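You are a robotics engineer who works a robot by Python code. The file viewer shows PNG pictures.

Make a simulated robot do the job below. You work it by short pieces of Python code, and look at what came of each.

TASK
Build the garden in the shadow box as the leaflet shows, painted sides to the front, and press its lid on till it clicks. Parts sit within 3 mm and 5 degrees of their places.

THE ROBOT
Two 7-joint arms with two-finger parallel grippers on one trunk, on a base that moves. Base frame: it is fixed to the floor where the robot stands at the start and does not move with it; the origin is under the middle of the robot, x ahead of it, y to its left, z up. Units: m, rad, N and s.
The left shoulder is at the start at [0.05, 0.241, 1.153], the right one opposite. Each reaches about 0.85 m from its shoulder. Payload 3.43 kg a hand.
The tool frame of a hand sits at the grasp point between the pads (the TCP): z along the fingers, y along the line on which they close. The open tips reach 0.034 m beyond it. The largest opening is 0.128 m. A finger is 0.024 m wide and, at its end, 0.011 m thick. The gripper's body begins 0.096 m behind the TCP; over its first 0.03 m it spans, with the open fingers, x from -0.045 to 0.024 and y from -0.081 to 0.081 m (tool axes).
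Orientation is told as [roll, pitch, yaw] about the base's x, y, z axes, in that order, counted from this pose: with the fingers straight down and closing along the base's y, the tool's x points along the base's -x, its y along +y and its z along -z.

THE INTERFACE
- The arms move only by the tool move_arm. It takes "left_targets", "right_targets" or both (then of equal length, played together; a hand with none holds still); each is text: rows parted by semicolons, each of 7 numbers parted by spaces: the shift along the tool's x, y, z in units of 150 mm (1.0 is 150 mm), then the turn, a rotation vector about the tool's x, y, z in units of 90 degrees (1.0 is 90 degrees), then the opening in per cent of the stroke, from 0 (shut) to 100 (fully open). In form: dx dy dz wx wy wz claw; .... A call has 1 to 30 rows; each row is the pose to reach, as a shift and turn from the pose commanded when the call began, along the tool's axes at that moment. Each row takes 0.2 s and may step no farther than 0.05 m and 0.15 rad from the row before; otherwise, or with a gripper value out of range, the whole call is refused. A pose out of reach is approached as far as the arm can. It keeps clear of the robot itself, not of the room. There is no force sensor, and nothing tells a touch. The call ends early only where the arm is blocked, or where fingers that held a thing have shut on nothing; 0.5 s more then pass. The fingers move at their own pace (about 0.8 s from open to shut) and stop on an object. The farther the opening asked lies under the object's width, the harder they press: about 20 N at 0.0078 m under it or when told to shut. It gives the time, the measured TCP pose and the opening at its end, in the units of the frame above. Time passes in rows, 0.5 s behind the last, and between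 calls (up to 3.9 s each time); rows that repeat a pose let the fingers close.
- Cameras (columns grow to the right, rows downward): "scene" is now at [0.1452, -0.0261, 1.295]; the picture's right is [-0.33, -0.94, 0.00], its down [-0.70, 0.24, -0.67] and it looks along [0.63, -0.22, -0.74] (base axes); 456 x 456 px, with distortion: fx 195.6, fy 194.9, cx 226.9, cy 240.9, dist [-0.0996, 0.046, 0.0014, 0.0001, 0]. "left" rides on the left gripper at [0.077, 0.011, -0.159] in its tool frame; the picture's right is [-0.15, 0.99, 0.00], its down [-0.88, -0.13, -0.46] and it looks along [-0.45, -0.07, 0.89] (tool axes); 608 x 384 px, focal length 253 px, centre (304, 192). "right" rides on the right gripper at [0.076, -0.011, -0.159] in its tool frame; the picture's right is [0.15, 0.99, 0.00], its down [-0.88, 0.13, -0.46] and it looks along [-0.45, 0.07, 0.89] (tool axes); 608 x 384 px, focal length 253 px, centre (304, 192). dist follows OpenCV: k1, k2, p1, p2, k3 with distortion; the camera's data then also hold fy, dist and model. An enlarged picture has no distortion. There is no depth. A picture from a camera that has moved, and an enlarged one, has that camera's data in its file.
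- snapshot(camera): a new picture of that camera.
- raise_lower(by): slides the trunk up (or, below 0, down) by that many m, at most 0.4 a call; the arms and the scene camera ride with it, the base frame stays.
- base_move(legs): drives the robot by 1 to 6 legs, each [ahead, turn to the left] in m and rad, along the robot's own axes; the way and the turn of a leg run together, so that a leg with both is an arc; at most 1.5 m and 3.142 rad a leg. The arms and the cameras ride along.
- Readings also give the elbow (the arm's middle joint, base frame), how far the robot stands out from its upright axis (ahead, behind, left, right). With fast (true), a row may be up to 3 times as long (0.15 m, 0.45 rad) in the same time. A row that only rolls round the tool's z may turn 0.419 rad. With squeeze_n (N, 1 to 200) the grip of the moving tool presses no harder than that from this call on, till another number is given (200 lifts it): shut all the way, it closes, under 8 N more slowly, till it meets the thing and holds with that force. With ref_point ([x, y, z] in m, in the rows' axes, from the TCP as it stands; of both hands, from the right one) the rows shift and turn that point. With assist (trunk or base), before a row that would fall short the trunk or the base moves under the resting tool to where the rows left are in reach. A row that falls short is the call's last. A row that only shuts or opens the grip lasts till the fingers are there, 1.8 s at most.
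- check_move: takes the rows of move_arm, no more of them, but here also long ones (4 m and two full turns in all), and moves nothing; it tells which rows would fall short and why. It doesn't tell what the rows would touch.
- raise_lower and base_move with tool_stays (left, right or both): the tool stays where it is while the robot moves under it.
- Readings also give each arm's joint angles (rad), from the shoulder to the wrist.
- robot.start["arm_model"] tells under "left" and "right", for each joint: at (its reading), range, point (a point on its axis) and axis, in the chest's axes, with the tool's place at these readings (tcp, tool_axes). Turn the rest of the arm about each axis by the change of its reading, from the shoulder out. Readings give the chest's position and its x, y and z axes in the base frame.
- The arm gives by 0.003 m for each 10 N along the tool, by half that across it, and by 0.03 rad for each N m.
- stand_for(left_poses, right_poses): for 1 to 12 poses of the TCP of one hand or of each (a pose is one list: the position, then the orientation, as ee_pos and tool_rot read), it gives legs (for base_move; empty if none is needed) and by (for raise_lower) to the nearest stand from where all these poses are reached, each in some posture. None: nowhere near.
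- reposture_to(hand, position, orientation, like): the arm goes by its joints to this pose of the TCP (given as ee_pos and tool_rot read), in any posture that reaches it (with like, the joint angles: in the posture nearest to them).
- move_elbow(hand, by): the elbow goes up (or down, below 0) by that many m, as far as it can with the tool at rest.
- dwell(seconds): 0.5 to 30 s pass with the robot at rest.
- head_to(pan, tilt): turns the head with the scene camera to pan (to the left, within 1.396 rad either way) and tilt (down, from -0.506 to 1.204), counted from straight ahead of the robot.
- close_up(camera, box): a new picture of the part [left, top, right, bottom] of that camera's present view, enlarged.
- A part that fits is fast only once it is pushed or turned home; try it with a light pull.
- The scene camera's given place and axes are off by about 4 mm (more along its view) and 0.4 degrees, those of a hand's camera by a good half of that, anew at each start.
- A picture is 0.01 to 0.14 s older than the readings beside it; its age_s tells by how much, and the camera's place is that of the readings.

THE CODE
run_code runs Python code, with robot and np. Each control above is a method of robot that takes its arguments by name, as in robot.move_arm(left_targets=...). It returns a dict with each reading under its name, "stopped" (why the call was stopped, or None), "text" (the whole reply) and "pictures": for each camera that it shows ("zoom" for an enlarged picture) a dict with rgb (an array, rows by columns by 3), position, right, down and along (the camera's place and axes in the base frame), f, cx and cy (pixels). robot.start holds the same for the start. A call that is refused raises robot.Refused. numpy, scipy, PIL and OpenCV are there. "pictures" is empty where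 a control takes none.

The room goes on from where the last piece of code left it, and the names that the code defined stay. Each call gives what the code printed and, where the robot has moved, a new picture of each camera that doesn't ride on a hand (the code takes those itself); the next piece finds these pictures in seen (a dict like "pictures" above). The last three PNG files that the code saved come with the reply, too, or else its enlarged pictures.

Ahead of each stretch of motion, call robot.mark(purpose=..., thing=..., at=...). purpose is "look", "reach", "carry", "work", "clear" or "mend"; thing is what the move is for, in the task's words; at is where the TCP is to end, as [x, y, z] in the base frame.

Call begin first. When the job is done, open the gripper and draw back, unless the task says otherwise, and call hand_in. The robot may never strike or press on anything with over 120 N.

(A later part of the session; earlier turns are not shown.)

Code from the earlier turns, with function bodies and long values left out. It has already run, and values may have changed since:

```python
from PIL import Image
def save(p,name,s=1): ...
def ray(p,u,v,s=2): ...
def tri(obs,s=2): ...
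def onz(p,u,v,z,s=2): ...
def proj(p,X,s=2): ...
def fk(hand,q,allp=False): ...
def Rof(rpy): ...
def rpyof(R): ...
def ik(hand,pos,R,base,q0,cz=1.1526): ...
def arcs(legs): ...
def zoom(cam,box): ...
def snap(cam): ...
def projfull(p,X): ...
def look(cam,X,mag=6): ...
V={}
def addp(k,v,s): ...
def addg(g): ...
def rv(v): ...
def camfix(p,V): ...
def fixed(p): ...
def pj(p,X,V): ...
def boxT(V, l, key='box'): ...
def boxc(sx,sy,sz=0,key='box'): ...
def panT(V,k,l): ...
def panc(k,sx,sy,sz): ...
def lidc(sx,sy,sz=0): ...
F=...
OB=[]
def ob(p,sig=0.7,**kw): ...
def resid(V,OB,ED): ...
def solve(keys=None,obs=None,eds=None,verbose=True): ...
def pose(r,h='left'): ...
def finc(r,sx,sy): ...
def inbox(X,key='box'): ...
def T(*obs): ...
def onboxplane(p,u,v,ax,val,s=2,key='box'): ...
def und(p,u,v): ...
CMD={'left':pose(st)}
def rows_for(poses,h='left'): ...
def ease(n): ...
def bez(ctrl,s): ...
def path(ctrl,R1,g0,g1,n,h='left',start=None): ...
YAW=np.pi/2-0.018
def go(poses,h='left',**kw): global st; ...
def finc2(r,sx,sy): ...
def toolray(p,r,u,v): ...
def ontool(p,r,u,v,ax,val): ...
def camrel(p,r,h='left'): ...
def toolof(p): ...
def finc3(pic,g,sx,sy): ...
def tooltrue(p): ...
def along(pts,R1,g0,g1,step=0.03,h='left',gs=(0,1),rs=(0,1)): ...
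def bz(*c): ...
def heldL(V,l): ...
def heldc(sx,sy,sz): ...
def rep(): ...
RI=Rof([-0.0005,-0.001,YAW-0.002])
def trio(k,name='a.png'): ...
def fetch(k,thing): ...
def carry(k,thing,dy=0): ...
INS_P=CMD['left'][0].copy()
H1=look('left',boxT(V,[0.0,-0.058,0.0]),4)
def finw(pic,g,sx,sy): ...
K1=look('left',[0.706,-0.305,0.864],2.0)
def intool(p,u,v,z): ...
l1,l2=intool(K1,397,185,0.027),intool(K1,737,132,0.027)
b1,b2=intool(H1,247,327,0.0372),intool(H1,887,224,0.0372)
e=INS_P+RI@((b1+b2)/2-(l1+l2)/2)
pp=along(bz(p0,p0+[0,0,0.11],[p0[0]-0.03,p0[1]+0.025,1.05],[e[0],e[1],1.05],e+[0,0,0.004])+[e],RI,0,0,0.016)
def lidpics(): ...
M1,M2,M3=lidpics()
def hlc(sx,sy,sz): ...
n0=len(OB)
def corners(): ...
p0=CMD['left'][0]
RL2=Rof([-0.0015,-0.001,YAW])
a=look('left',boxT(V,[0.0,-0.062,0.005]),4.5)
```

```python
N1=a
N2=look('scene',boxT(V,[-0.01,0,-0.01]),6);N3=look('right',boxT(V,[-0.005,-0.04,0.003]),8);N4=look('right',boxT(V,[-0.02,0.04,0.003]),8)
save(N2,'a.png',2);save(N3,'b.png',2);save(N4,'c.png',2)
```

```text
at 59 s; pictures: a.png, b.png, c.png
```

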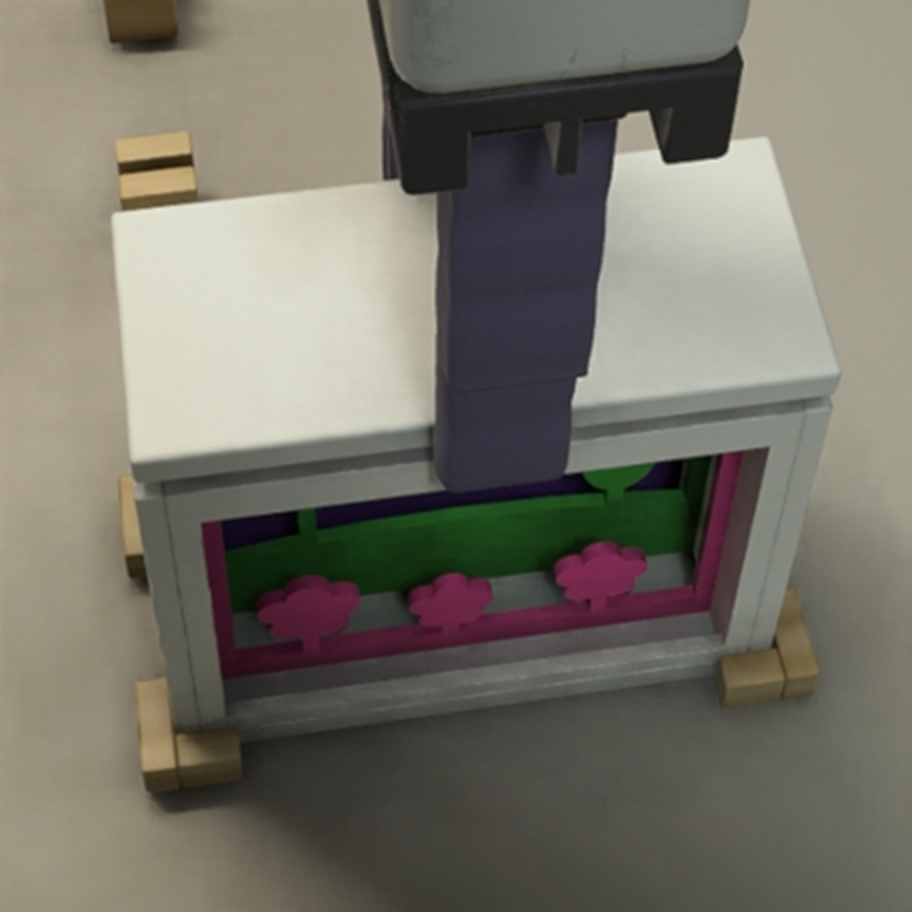

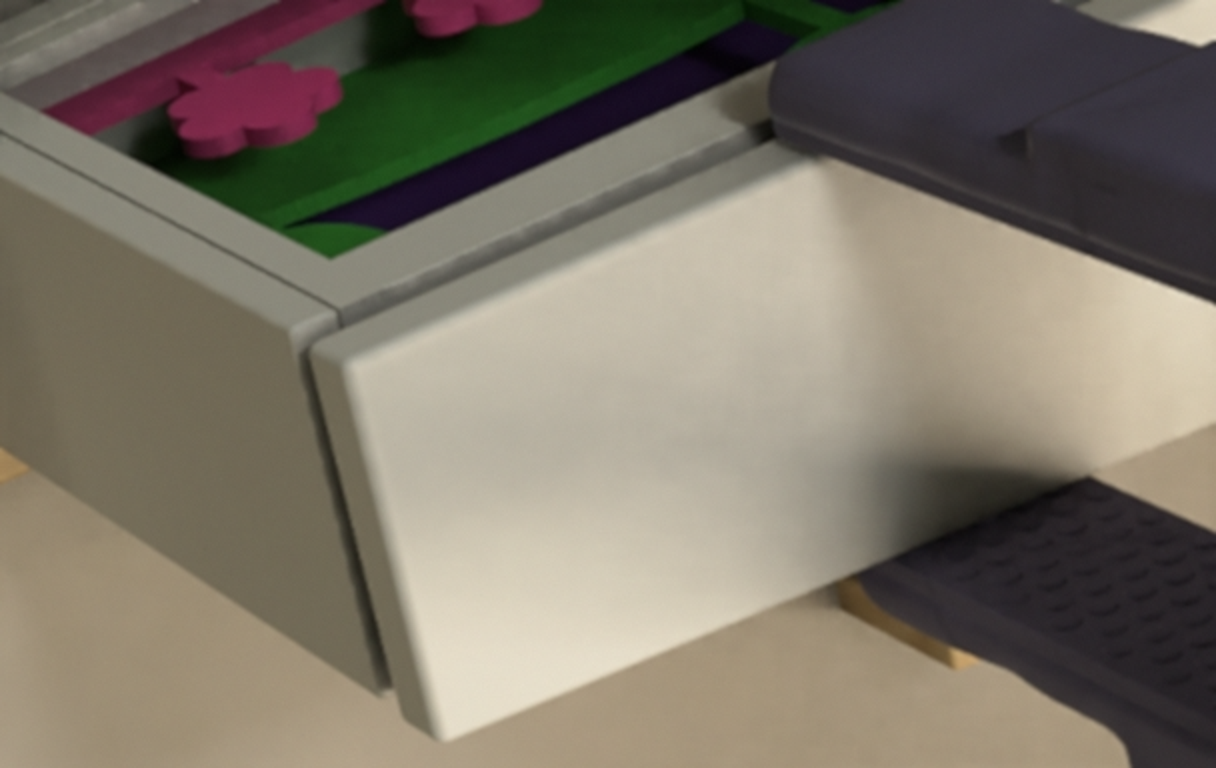

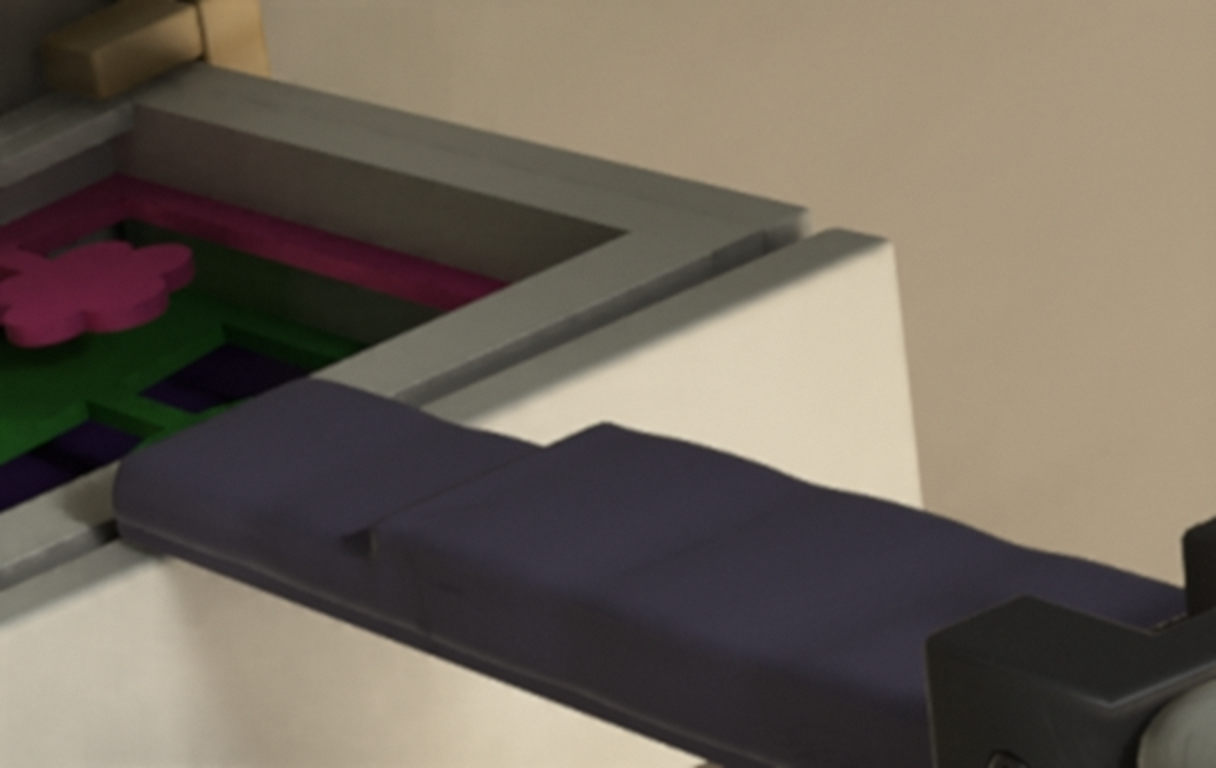

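```python
for p,g in((N1,'l7'),(N2,'s7'),(N3,'r7'),(N4,'r7')): p['g']=g;addg(g)
n0=len(OB)
ob(N1,1.2,tBR=(162,364),tFR=(929,238),footFR=(849,197))
ob(N2,tBL=(111,212),tBR=(767,136),tFR=(839,372),tFL=(130,462),bFL=(134,483),bFR=(833,393),FL2=(135,499),FR2=(831,405))
ob(N3,1.0,tFR=(349,364),tBR=(442,743),bFR=(307,346),FR2=(290,331),BR2=(383,699))
ob(N4,1.0,tFL=(894,240),bFL=(835,226),FL2=(808,209))
solve(['hl','g_l7','g_s7','g_r7'],OB[n0:])
for o,r in zip(OB[n0:],resid(V,OB[n0:],[])): print(o[0].get('g'),o[4],r)
print(intool(M1,201,377,0.027),intool(M1,966,253,0.027),intool(N1,162,364,0.027),intool(N1,929,238,0.027))
```

```text
rms 0.49501133332631697
hl [ 0.0011 -0.0002  0.0042  0.0029 -0.0157 -0.0028] +- [0.0002 0.0001 0.0003 0.0027 0.0057 0.0018]
g_l7 [-0.0005  0.0005  0.      0.0015  0.0015 -0.0004] +- [0.0003 0.0003 0.0004 0.0013 0.0014 0.0018]
g_s7 [-0.0001 -0.     -0.0001  0.0002  0.0009  0.0002] +- [0.0004 0.0004 0.0004 0.0011 0.001  0.0013]
g_r7 [-0.0001  0.0001 -0.     -0.0007  0.0007  0.0009] +- [0.0005 0.0004 0.0005 0.0009 0.0009 0.0011]
l7 tBR [ 0.1143 -0.3176]
l7 tFR [0.3889 0.5907]
l7 footFR [-0.0883  0.0031]
s7 tBL [-0.433  -0.0172]
s7 tBR [-1.0072 -0.4862]
s7 tFR [ 0.2223 -0.4067]
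s7 tFL [ 0.2758 -0.3118]
s7 bFL [ 0.0771 -0.1562]
s7 bFR [0.1188 0.2089]
s7 FL2 [0.4941 0.1399]
s7 FR2 [0.1004 1.3872]
r7 tFR [-1.1009  0.2588]
r7 tBR [-0.6424  0.8139]
r7 bFR [ 0.9666 -0.6208]
r7 FR2 [ 1.0659 -0.8115]
r7 BR2 [0.3581 0.8069]
r7 tFL [-0.2504 -0.5115]
r7 bFL [ 0.0428 -0.0171]
r7 FL2 [-0.3419  0.0532]
[ 0.0674 -0.0282  0.027 ] [0.0674 0.0292 0.027 ] [ 0.0671 -0.0285  0.027 ] [0.0672 0.0291 0.027 ]
at 59 s; pictures: none, as the robot has not moved
```

```python
p0=CMD['left'][0];print(p0)
robot.mark(purpose='carry',thing='lid',at=[float(p0[0]-0.0008),float(p0[1]),0.999])
r=go([(p0+[-0.0003,0,0.003],RL2,0),(p0+[-0.0008,0.0001,0.0052],RL2,0)])
def lid4():
    N1=look('left',boxT(V,[0.0,-0.062,0.005]),4.5);N2=look('scene',boxT(V,[-0.01,0,-0.01]),6);N3=look('right',boxT(V,[-0.005,-0.0,0.003]),6)
    save(N1,'a.png',2);save(N2,'b.png',2);save(N3,'c.png',2);print(toolof(N1)[0],rpyof(toolof(N1)[1]));return N1,N2,N3
O1,O2,O3=lid4()
```

```text
[ 0.5392 -0.1622  0.999 ]
stopped None t 59.8 pos [ 0.5382 -0.1608  1.0033] rot [0.0, 0.001, 1.55] gap 0.0573
 err mm [-0.1629  1.3235 -0.9   ] rot err [-0.002   0.0015 -0.0028] elbow [0.6324, 0.1078, 1.3323] q [2.093, 0.667, -2.075, 2.136, -1.3, 1.227, 0.386] chest [0.1572, -0.0551, 1.216] [0.1582, -0.055, -0.659]
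[ 0.5361 -0.1627  1.0039] [0.0006 0.0037 1.5506]
at 60 s; pictures: scene, a.png, b.png, c.png
```

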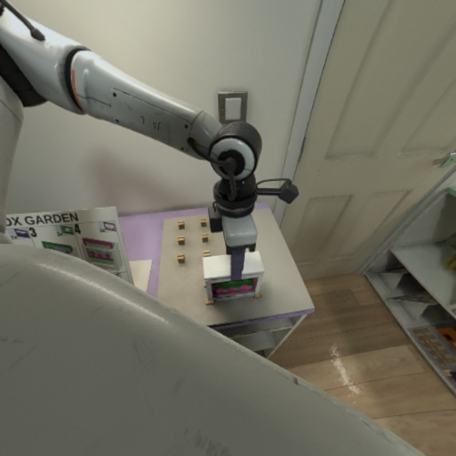

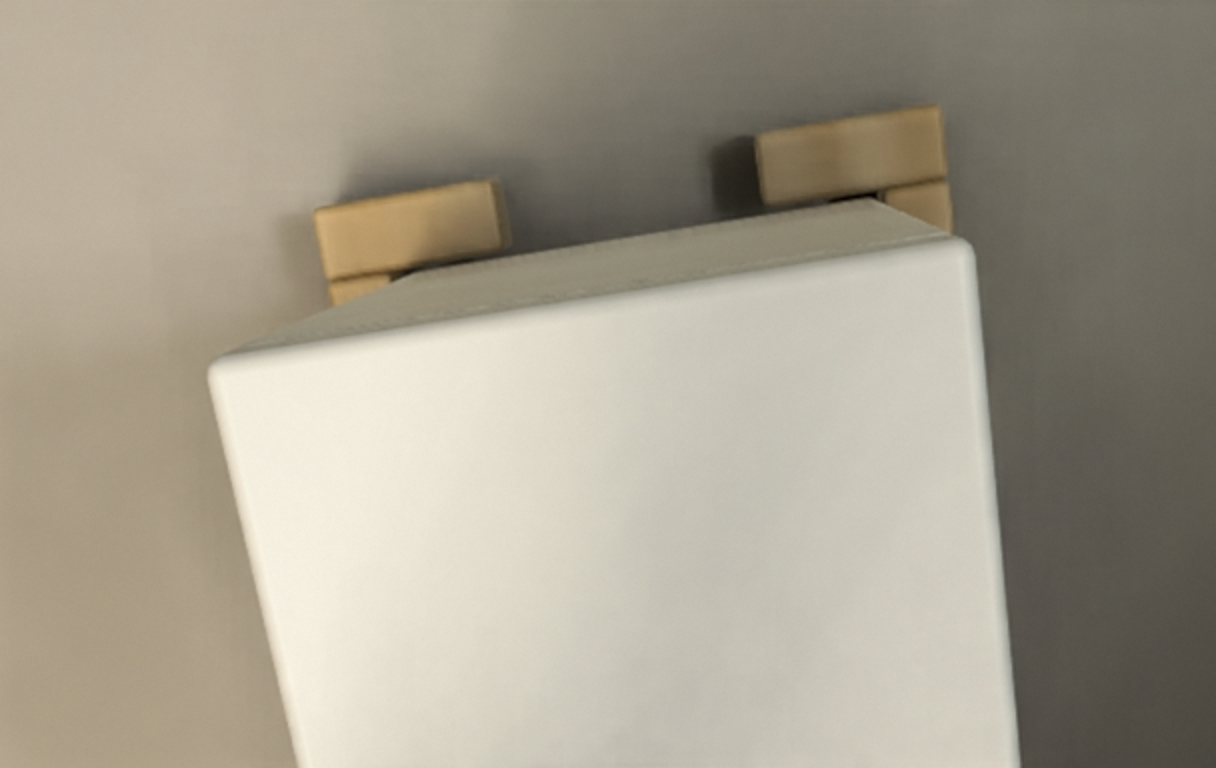

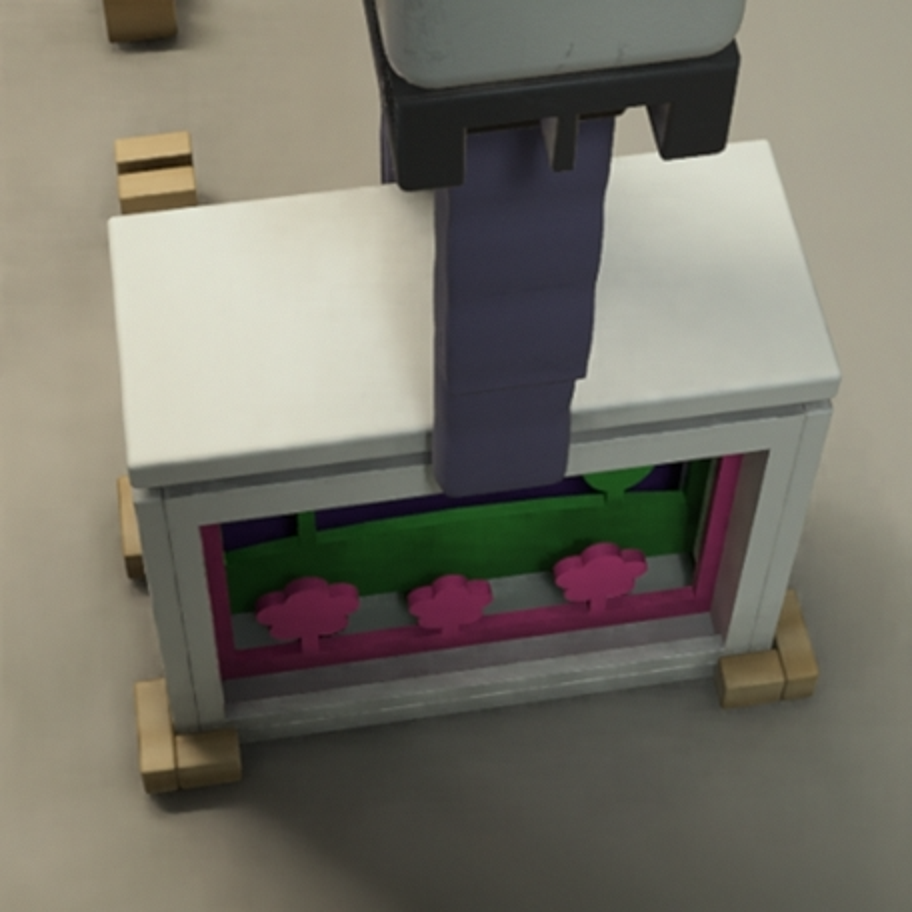

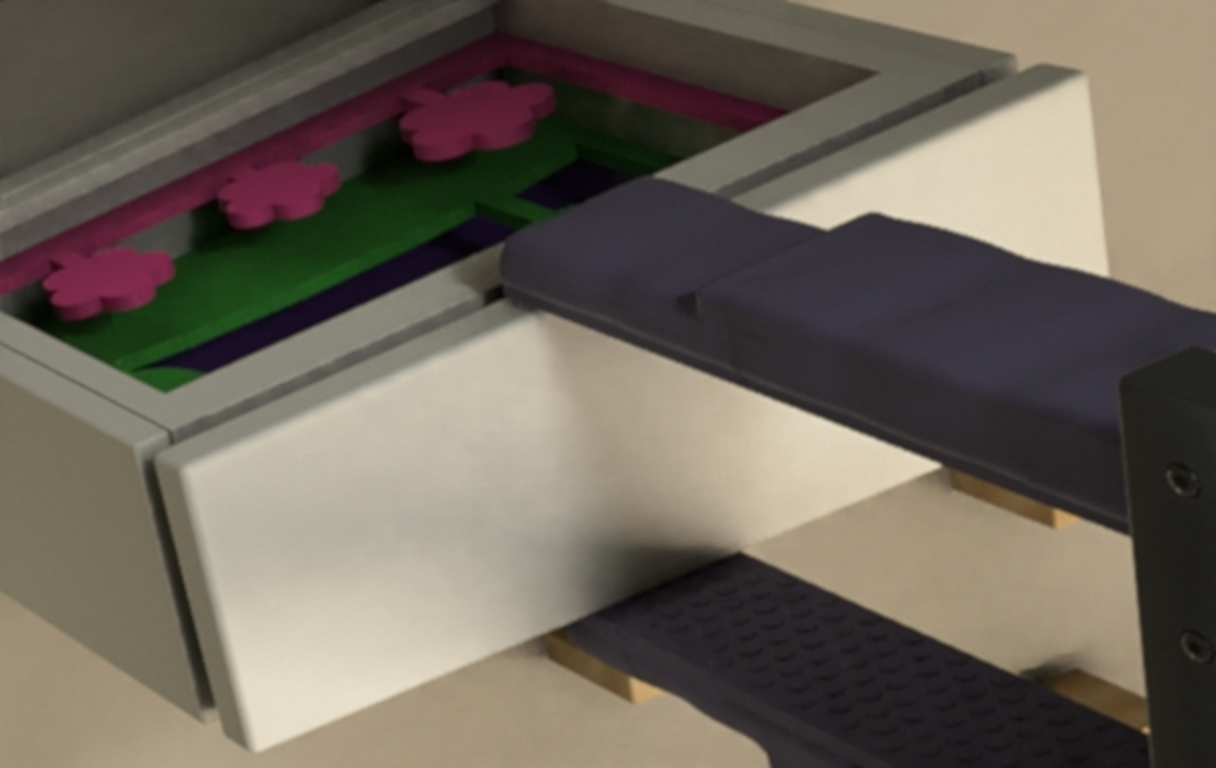

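```python
for p,g in((O1,'l8'),(O2,'s8'),(O3,'r8')): p['g']=g;addg(g)
n0=len(OB)
ob(O1,1.2,tBR=(206,364),tFR=(973,239),footFR=(871,197))
ob(O2,tBL=(107,218),tBR=(766,139),tFR=(839,377),tFL=(128,468),bFL=(131,489),bFR=(834,397),FL2=(134,501),FR2=(831,407))
ob(O3,0.9,tFR=(182,467),tBR=(254,753),bFR=(153,453),FR2=(136,446),BR2=(205,723),tFL=(1087,73),bFL=(1044,63),FL2=(1017,55))
solve(['hl','g_l8','g_s8','g_r8'],OB[n0:])
for o,r in zip(OB[n0:],resid(V,OB[n0:],[])): print(o[0].get('g'),o[4],r)
def enh(p,name,lo=None,hi=None):
    im=p['rgb'].astype(float);lo,hi=np.percentile(im,[1,60]) if lo is None else (lo,hi)
    Image.fromarray(np.clip((im-lo)/(hi-lo)*255,0,255).astype(np.uint8)).resize((im.shape[1]*2,im.shape[0]*2),Image.BICUBIC).save(name)
enh(look('left',boxT(V,[0.0,-0.069,0.0]),6.5),'a.png');enh(look('scene',boxT(V,[-0.028,-0.055,0.002]),30),'b.png');enh(look('scene',boxT(V,[-0.028,0.055,0.002]),30),'c.png')
```

```text
rms 0.5306503123871175
hl [-0.0003  0.0001  0.0051  0.0004 -0.0139 -0.0043] +- [0.0002 0.0001 0.0003 0.0029 0.0063 0.002 ]
g_l8 [ 0.0006  0.0004  0.0001  0.0019 -0.0012 -0.0009] +- [0.0003 0.0003 0.0004 0.0013 0.0014 0.0018]
g_s8 [-0.0002  0.      0.0001  0.0006  0.0005 -0.0009] +- [0.0004 0.0004 0.0004 0.0011 0.001  0.0013]
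g_r8 [-0.     -0.0002 -0.     -0.003  -0.0002  0.    ] +- [0.0005 0.0004 0.0005 0.0009 0.0009 0.0011]
l8 tBR [-0.5524 -0.3693]
l8 tFR [-0.1197  0.5213]
l8 footFR [0.4426 0.3364]
s8 tBL [ 0.2718 -0.829 ]
s8 tBR [-0.1534 -0.3254]
s8 tFR [ 0.6615 -0.6868]
s8 tFL [-0.6397 -0.0992]
s8 bFL [0.0249 0.0882]
s8 bFR [-0.082   0.7053]
s8 FL2 [0.1798 0.3982]
s8 FR2 [-0.2526  0.7921]
r8 tFR [ 0.143  -0.0212]
r8 tBR [-1.1802  0.2807]
r8 bFR [ 0.3215 -0.4623]
r8 FR2 [0.4806 0.4563]
r8 BR2 [0.3175 1.4194]
r8 tFL [ 0.2049 -1.0205]
r8 bFL [-0.4541 -0.8443]
r8 FL2 [-0.2179  0.5734]
at 60 s; pictures: a.png, b.png, c.png
```

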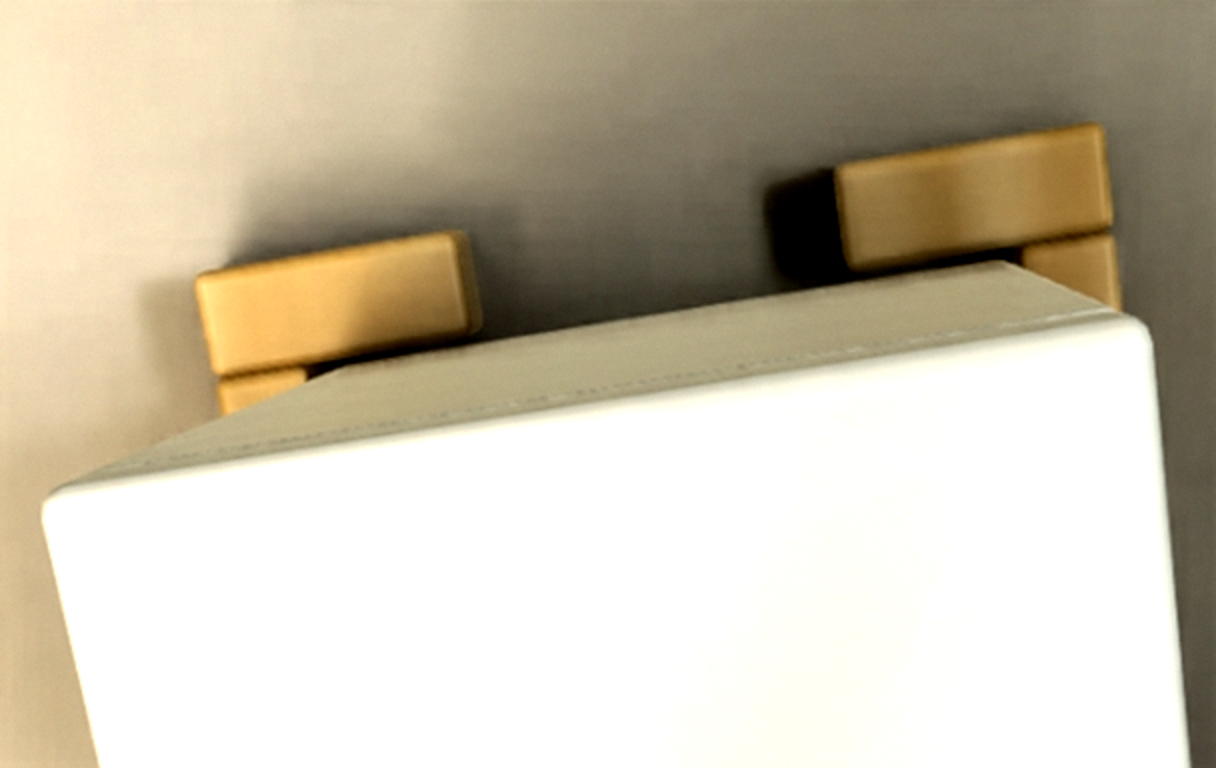

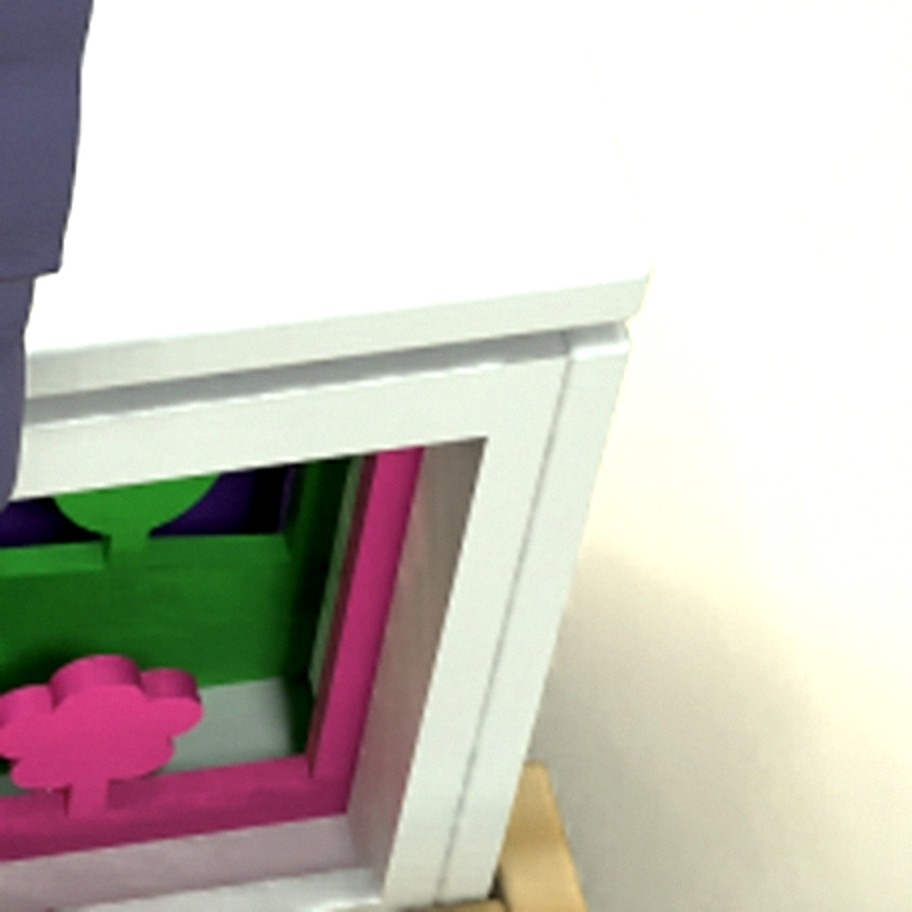

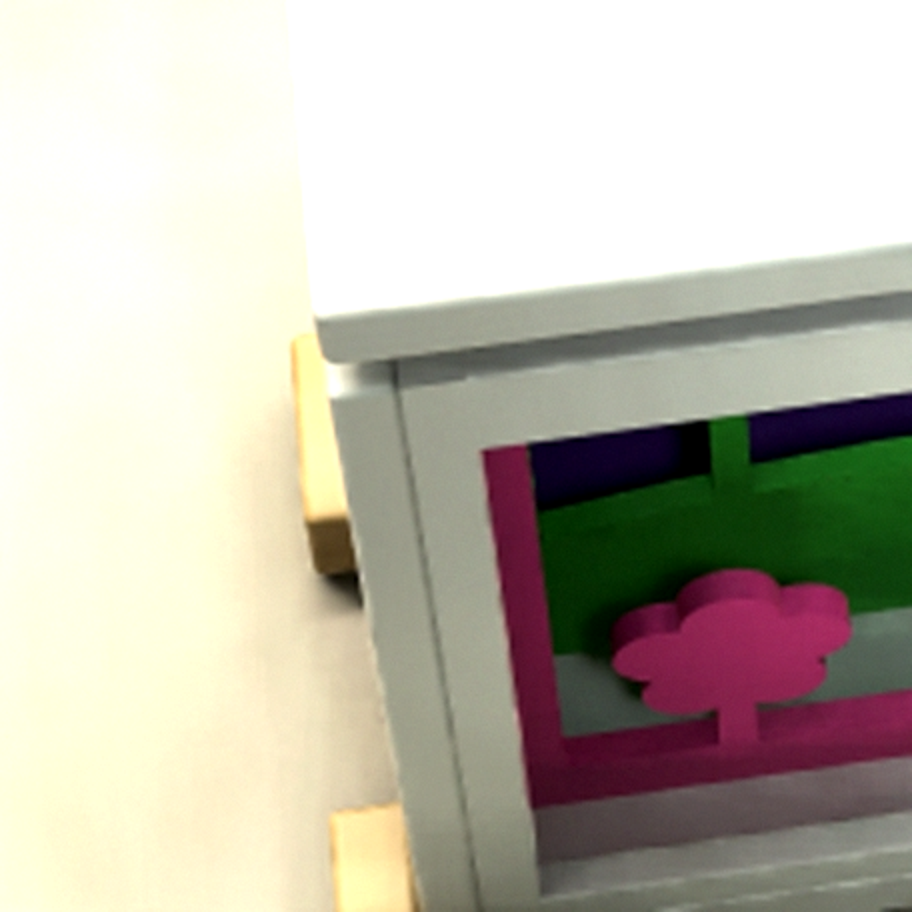

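```python
p0=CMD['left'][0];RL3=Rof([-0.0015,-0.001,YAW+0.002])
r=go([(p0+[0,0,z],RL3,0) for z in(-0.001,-0.0022,-0.0035,-0.0048)])
O1,O2,O3=lid4()
```

```text
stopped None t 60.9 pos [ 0.537  -0.1606  1.0003] rot [0.005, 0.003, 1.559] gap 0.0573
 err mm [-1.3629  1.5235  0.9   ] rot err [-0.0039  0.0066  0.0042] elbow [0.6322, 0.1074, 1.3337] q [2.084, 0.668, -2.079, 2.135, -1.306, 1.22, 0.391] chest [0.157, -0.0549, 1.2162] [0.1582, -0.055, -0.659]
[ 0.5369 -0.1618  1.0011] [0.0054 0.0035 1.5587]
at 61 s; pictures: scene, a.png, b.png, c.png
```

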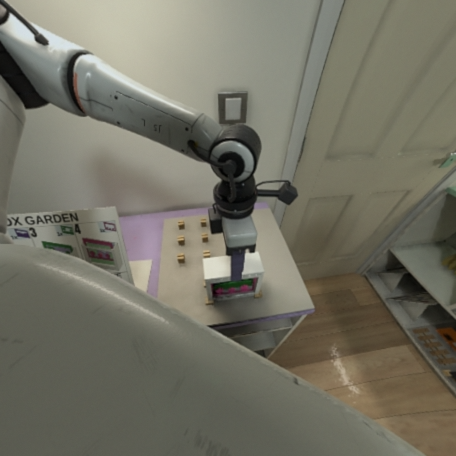

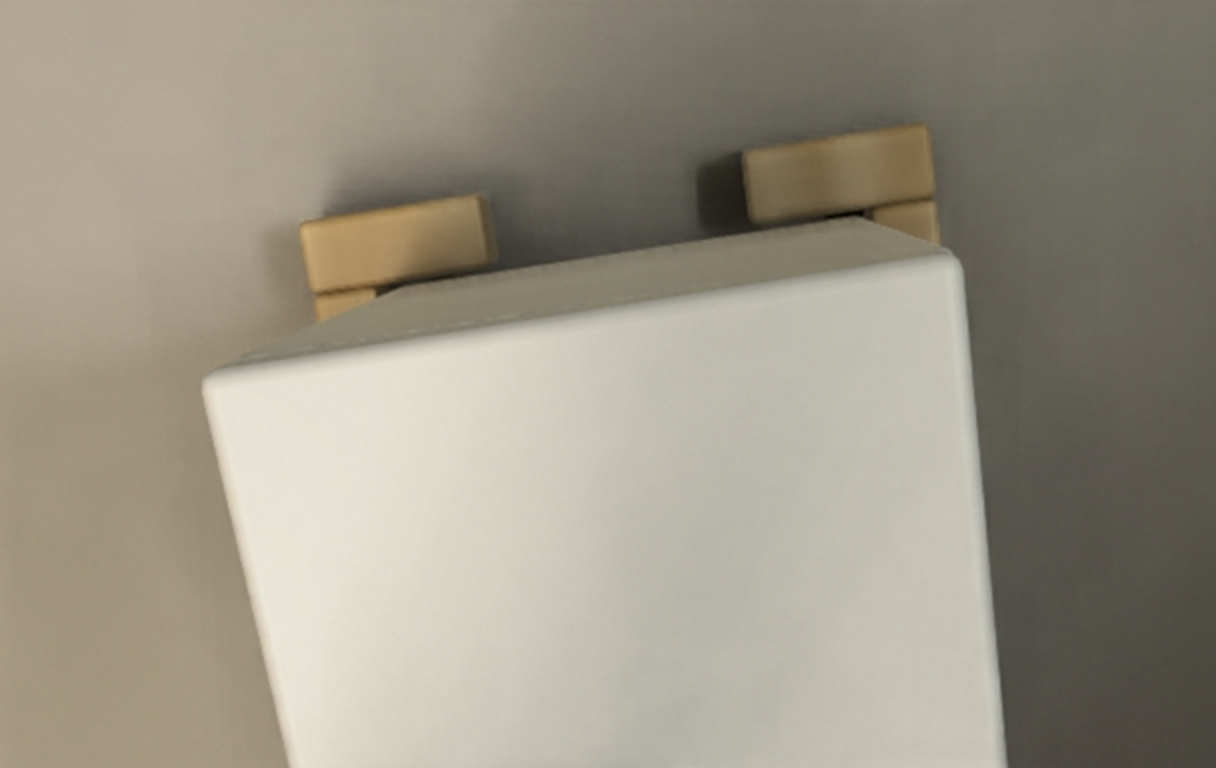

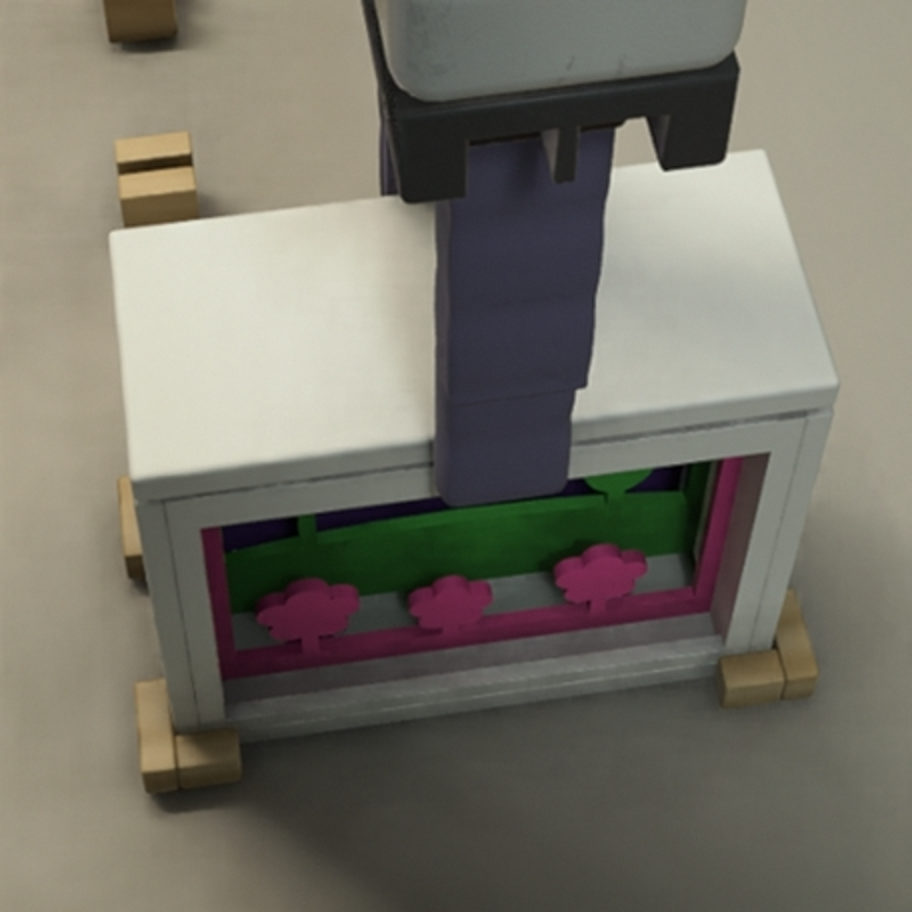

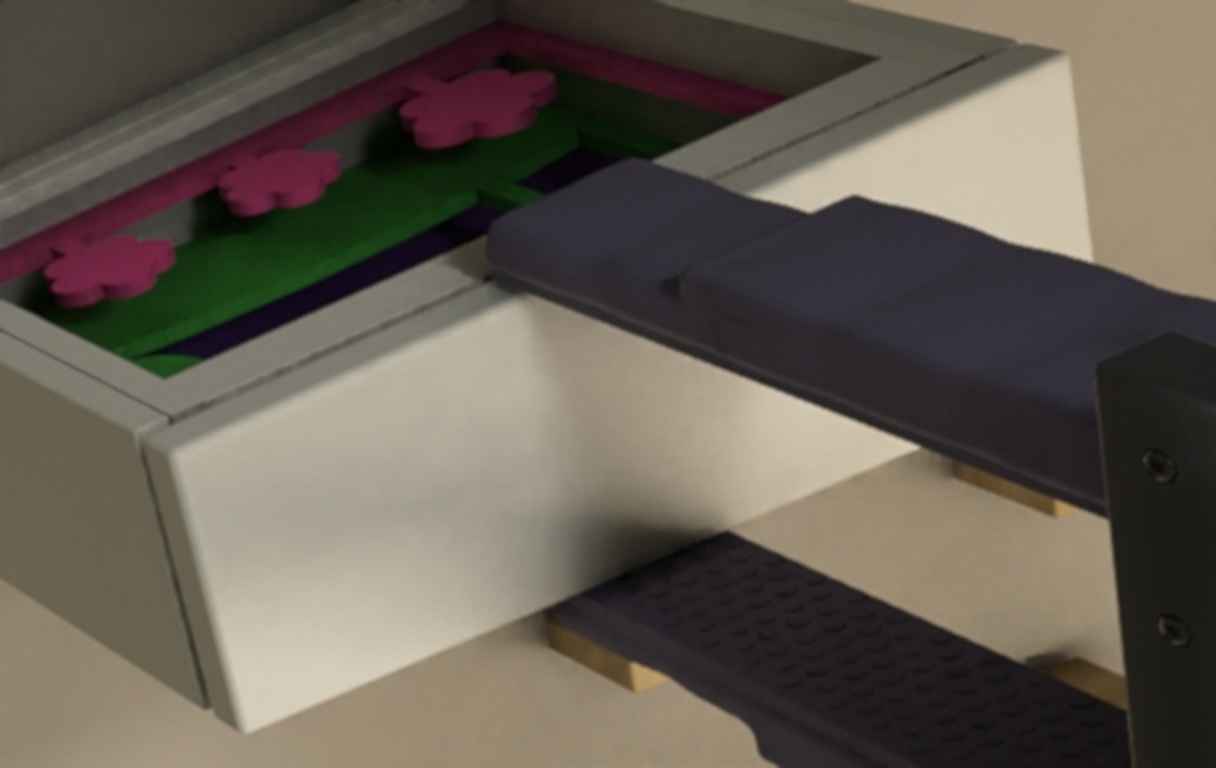

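```python
p0=CMD['left'][0];SEAT=p0.copy()
robot.mark(purpose='work',thing='lid',at=[float(p0[0]),float(p0[1]),0.999])
r=go([(p0+[0.0002,0,z],RL3,0) for z in(-0.002,-0.004,-0.006,-0.0075)])
Q1,Q2,Q3=lid4()
```

```text
stopped None t 61.8 pos [ 0.5384 -0.1621  0.9989] rot [0.0, 0.003, 1.559] gap 0.0573
 err mm [-0.1629  0.0235  7.    ] rot err [-0.004   0.0016  0.0042] elbow [0.6351, 0.1069, 1.3314] q [2.079, 0.663, -2.08, 2.133, -1.316, 1.218, 0.398] chest [0.157, -0.0549, 1.2166] [0.1582, -0.055, -0.659]
[ 0.5377 -0.1615  0.9985] [-0.0007  0.0036  1.559 ]
at 62 s; pictures: scene, a.png, b.png, c.png
```

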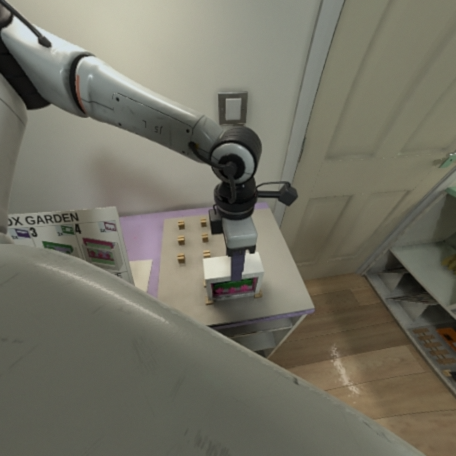

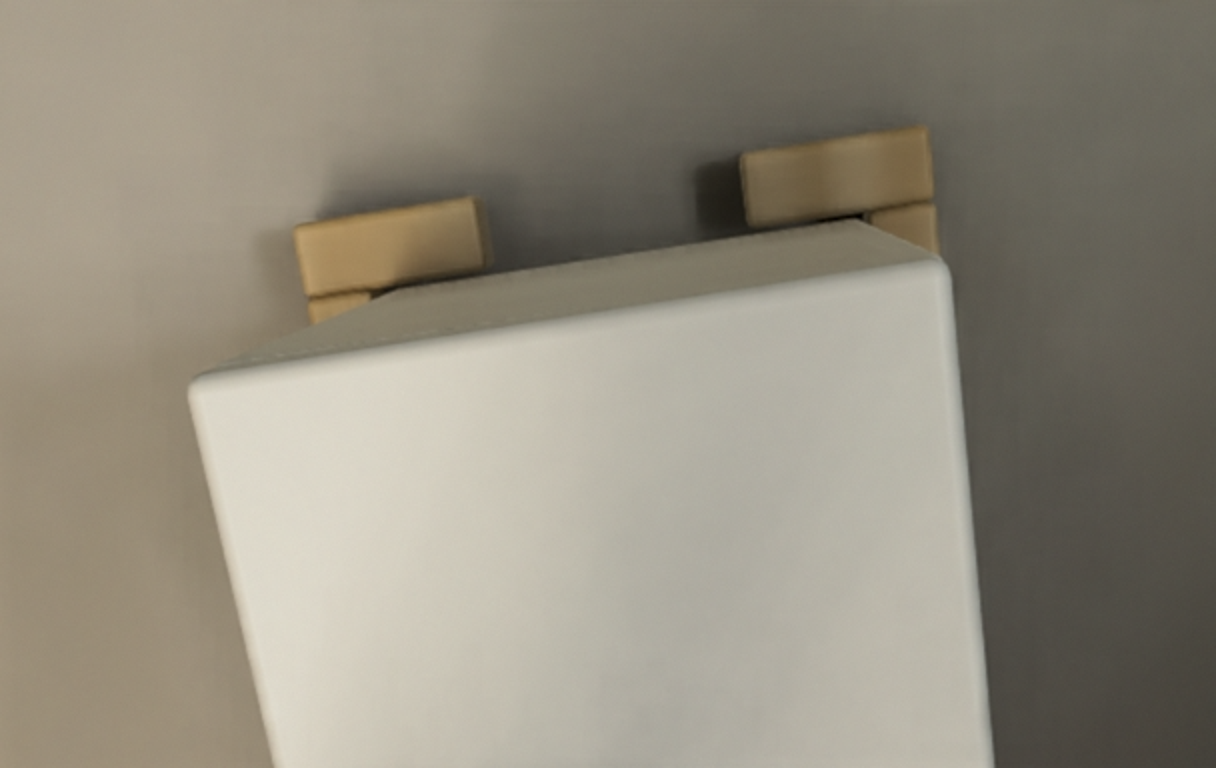

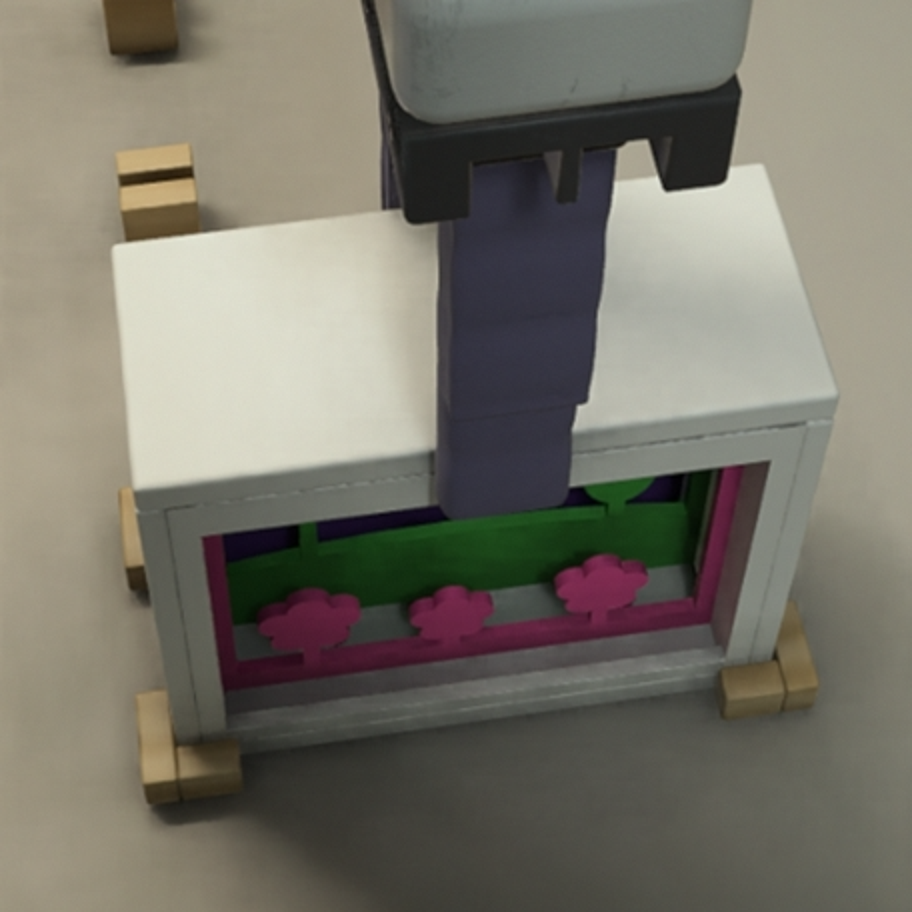

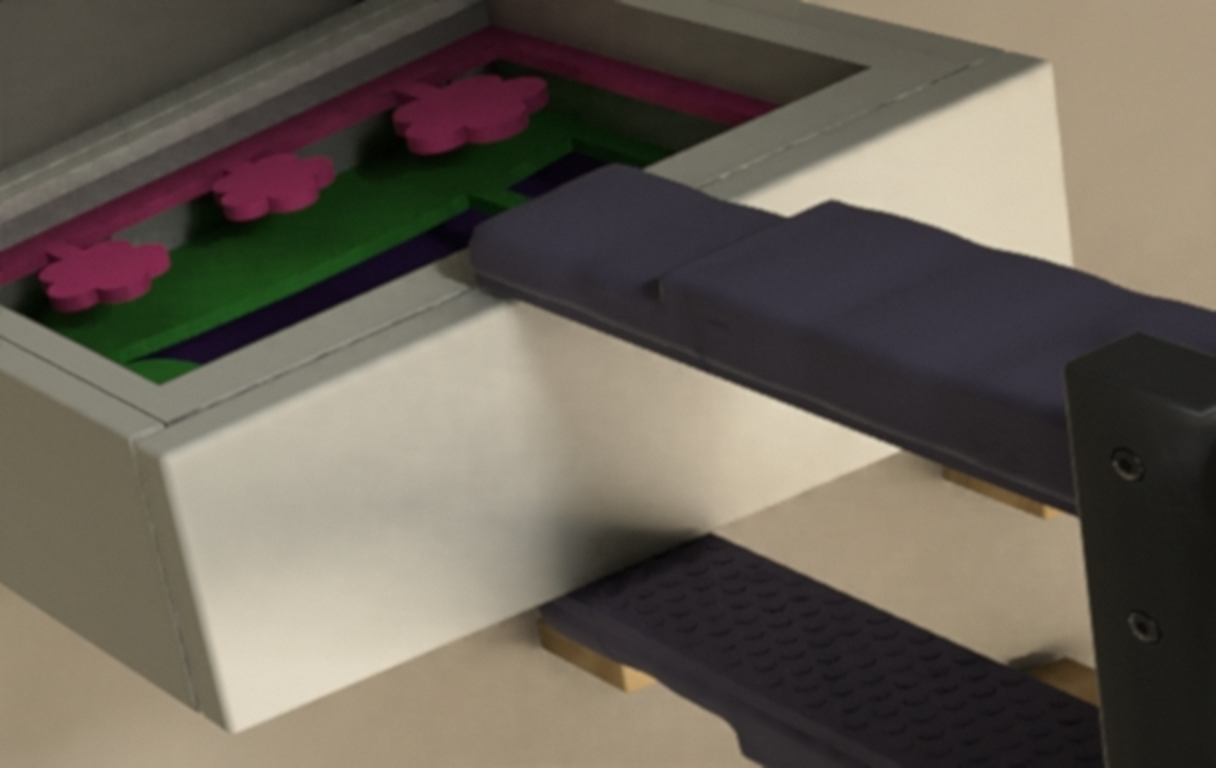

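```python
print(intool(Q1,186,380,0.027),intool(Q1,947,256,0.027))
p0=CMD['left'][0]
robot.mark(purpose='work',thing='lid',at=[float(p0[0]),float(p0[1]),1.0035])
r=go([(np.r_[p0[:2],z],RL3,0) for z in(0.996,0.9995,1.002,1.0035)])
U2=look('scene',boxT(V,[-0.01,0,-0.01]),6);U3=look('right',boxT(V,[0,0,-0.02]),4.6);U1=look('left',boxT(V,[0.0,-0.062,0.005]),4.5)
save(U1,'a.png',2);save(U2,'b.png',2);save(U3,'c.png',2)
print([(q['cx'],q['cy']) for q in(Q2,U2,M3,U3)])
```

```text
[ 0.0673 -0.0286  0.027 ] [0.0673 0.029  0.027 ]
stopped None t 62.9 pos [ 0.5385 -0.1612  1.0039] rot [0.001, 0.003, 1.559] gap 0.0572
 err mm [-0.0629  0.9235  0.4   ] rot err [-0.004   0.0026  0.0042] elbow [0.636, 0.1099, 1.3344] q [2.089, 0.668, -2.072, 2.136, -1.306, 1.229, 0.396] chest [0.1588, -0.0546, 1.2164] [0.1582, -0.0551, -0.659]
[(197.1, 17.1), (197.1, 11.0), (-612.6, 410.8), (-601.1, 406.9)]
at 63 s; pictures: scene, a.png, b.png, c.png
```

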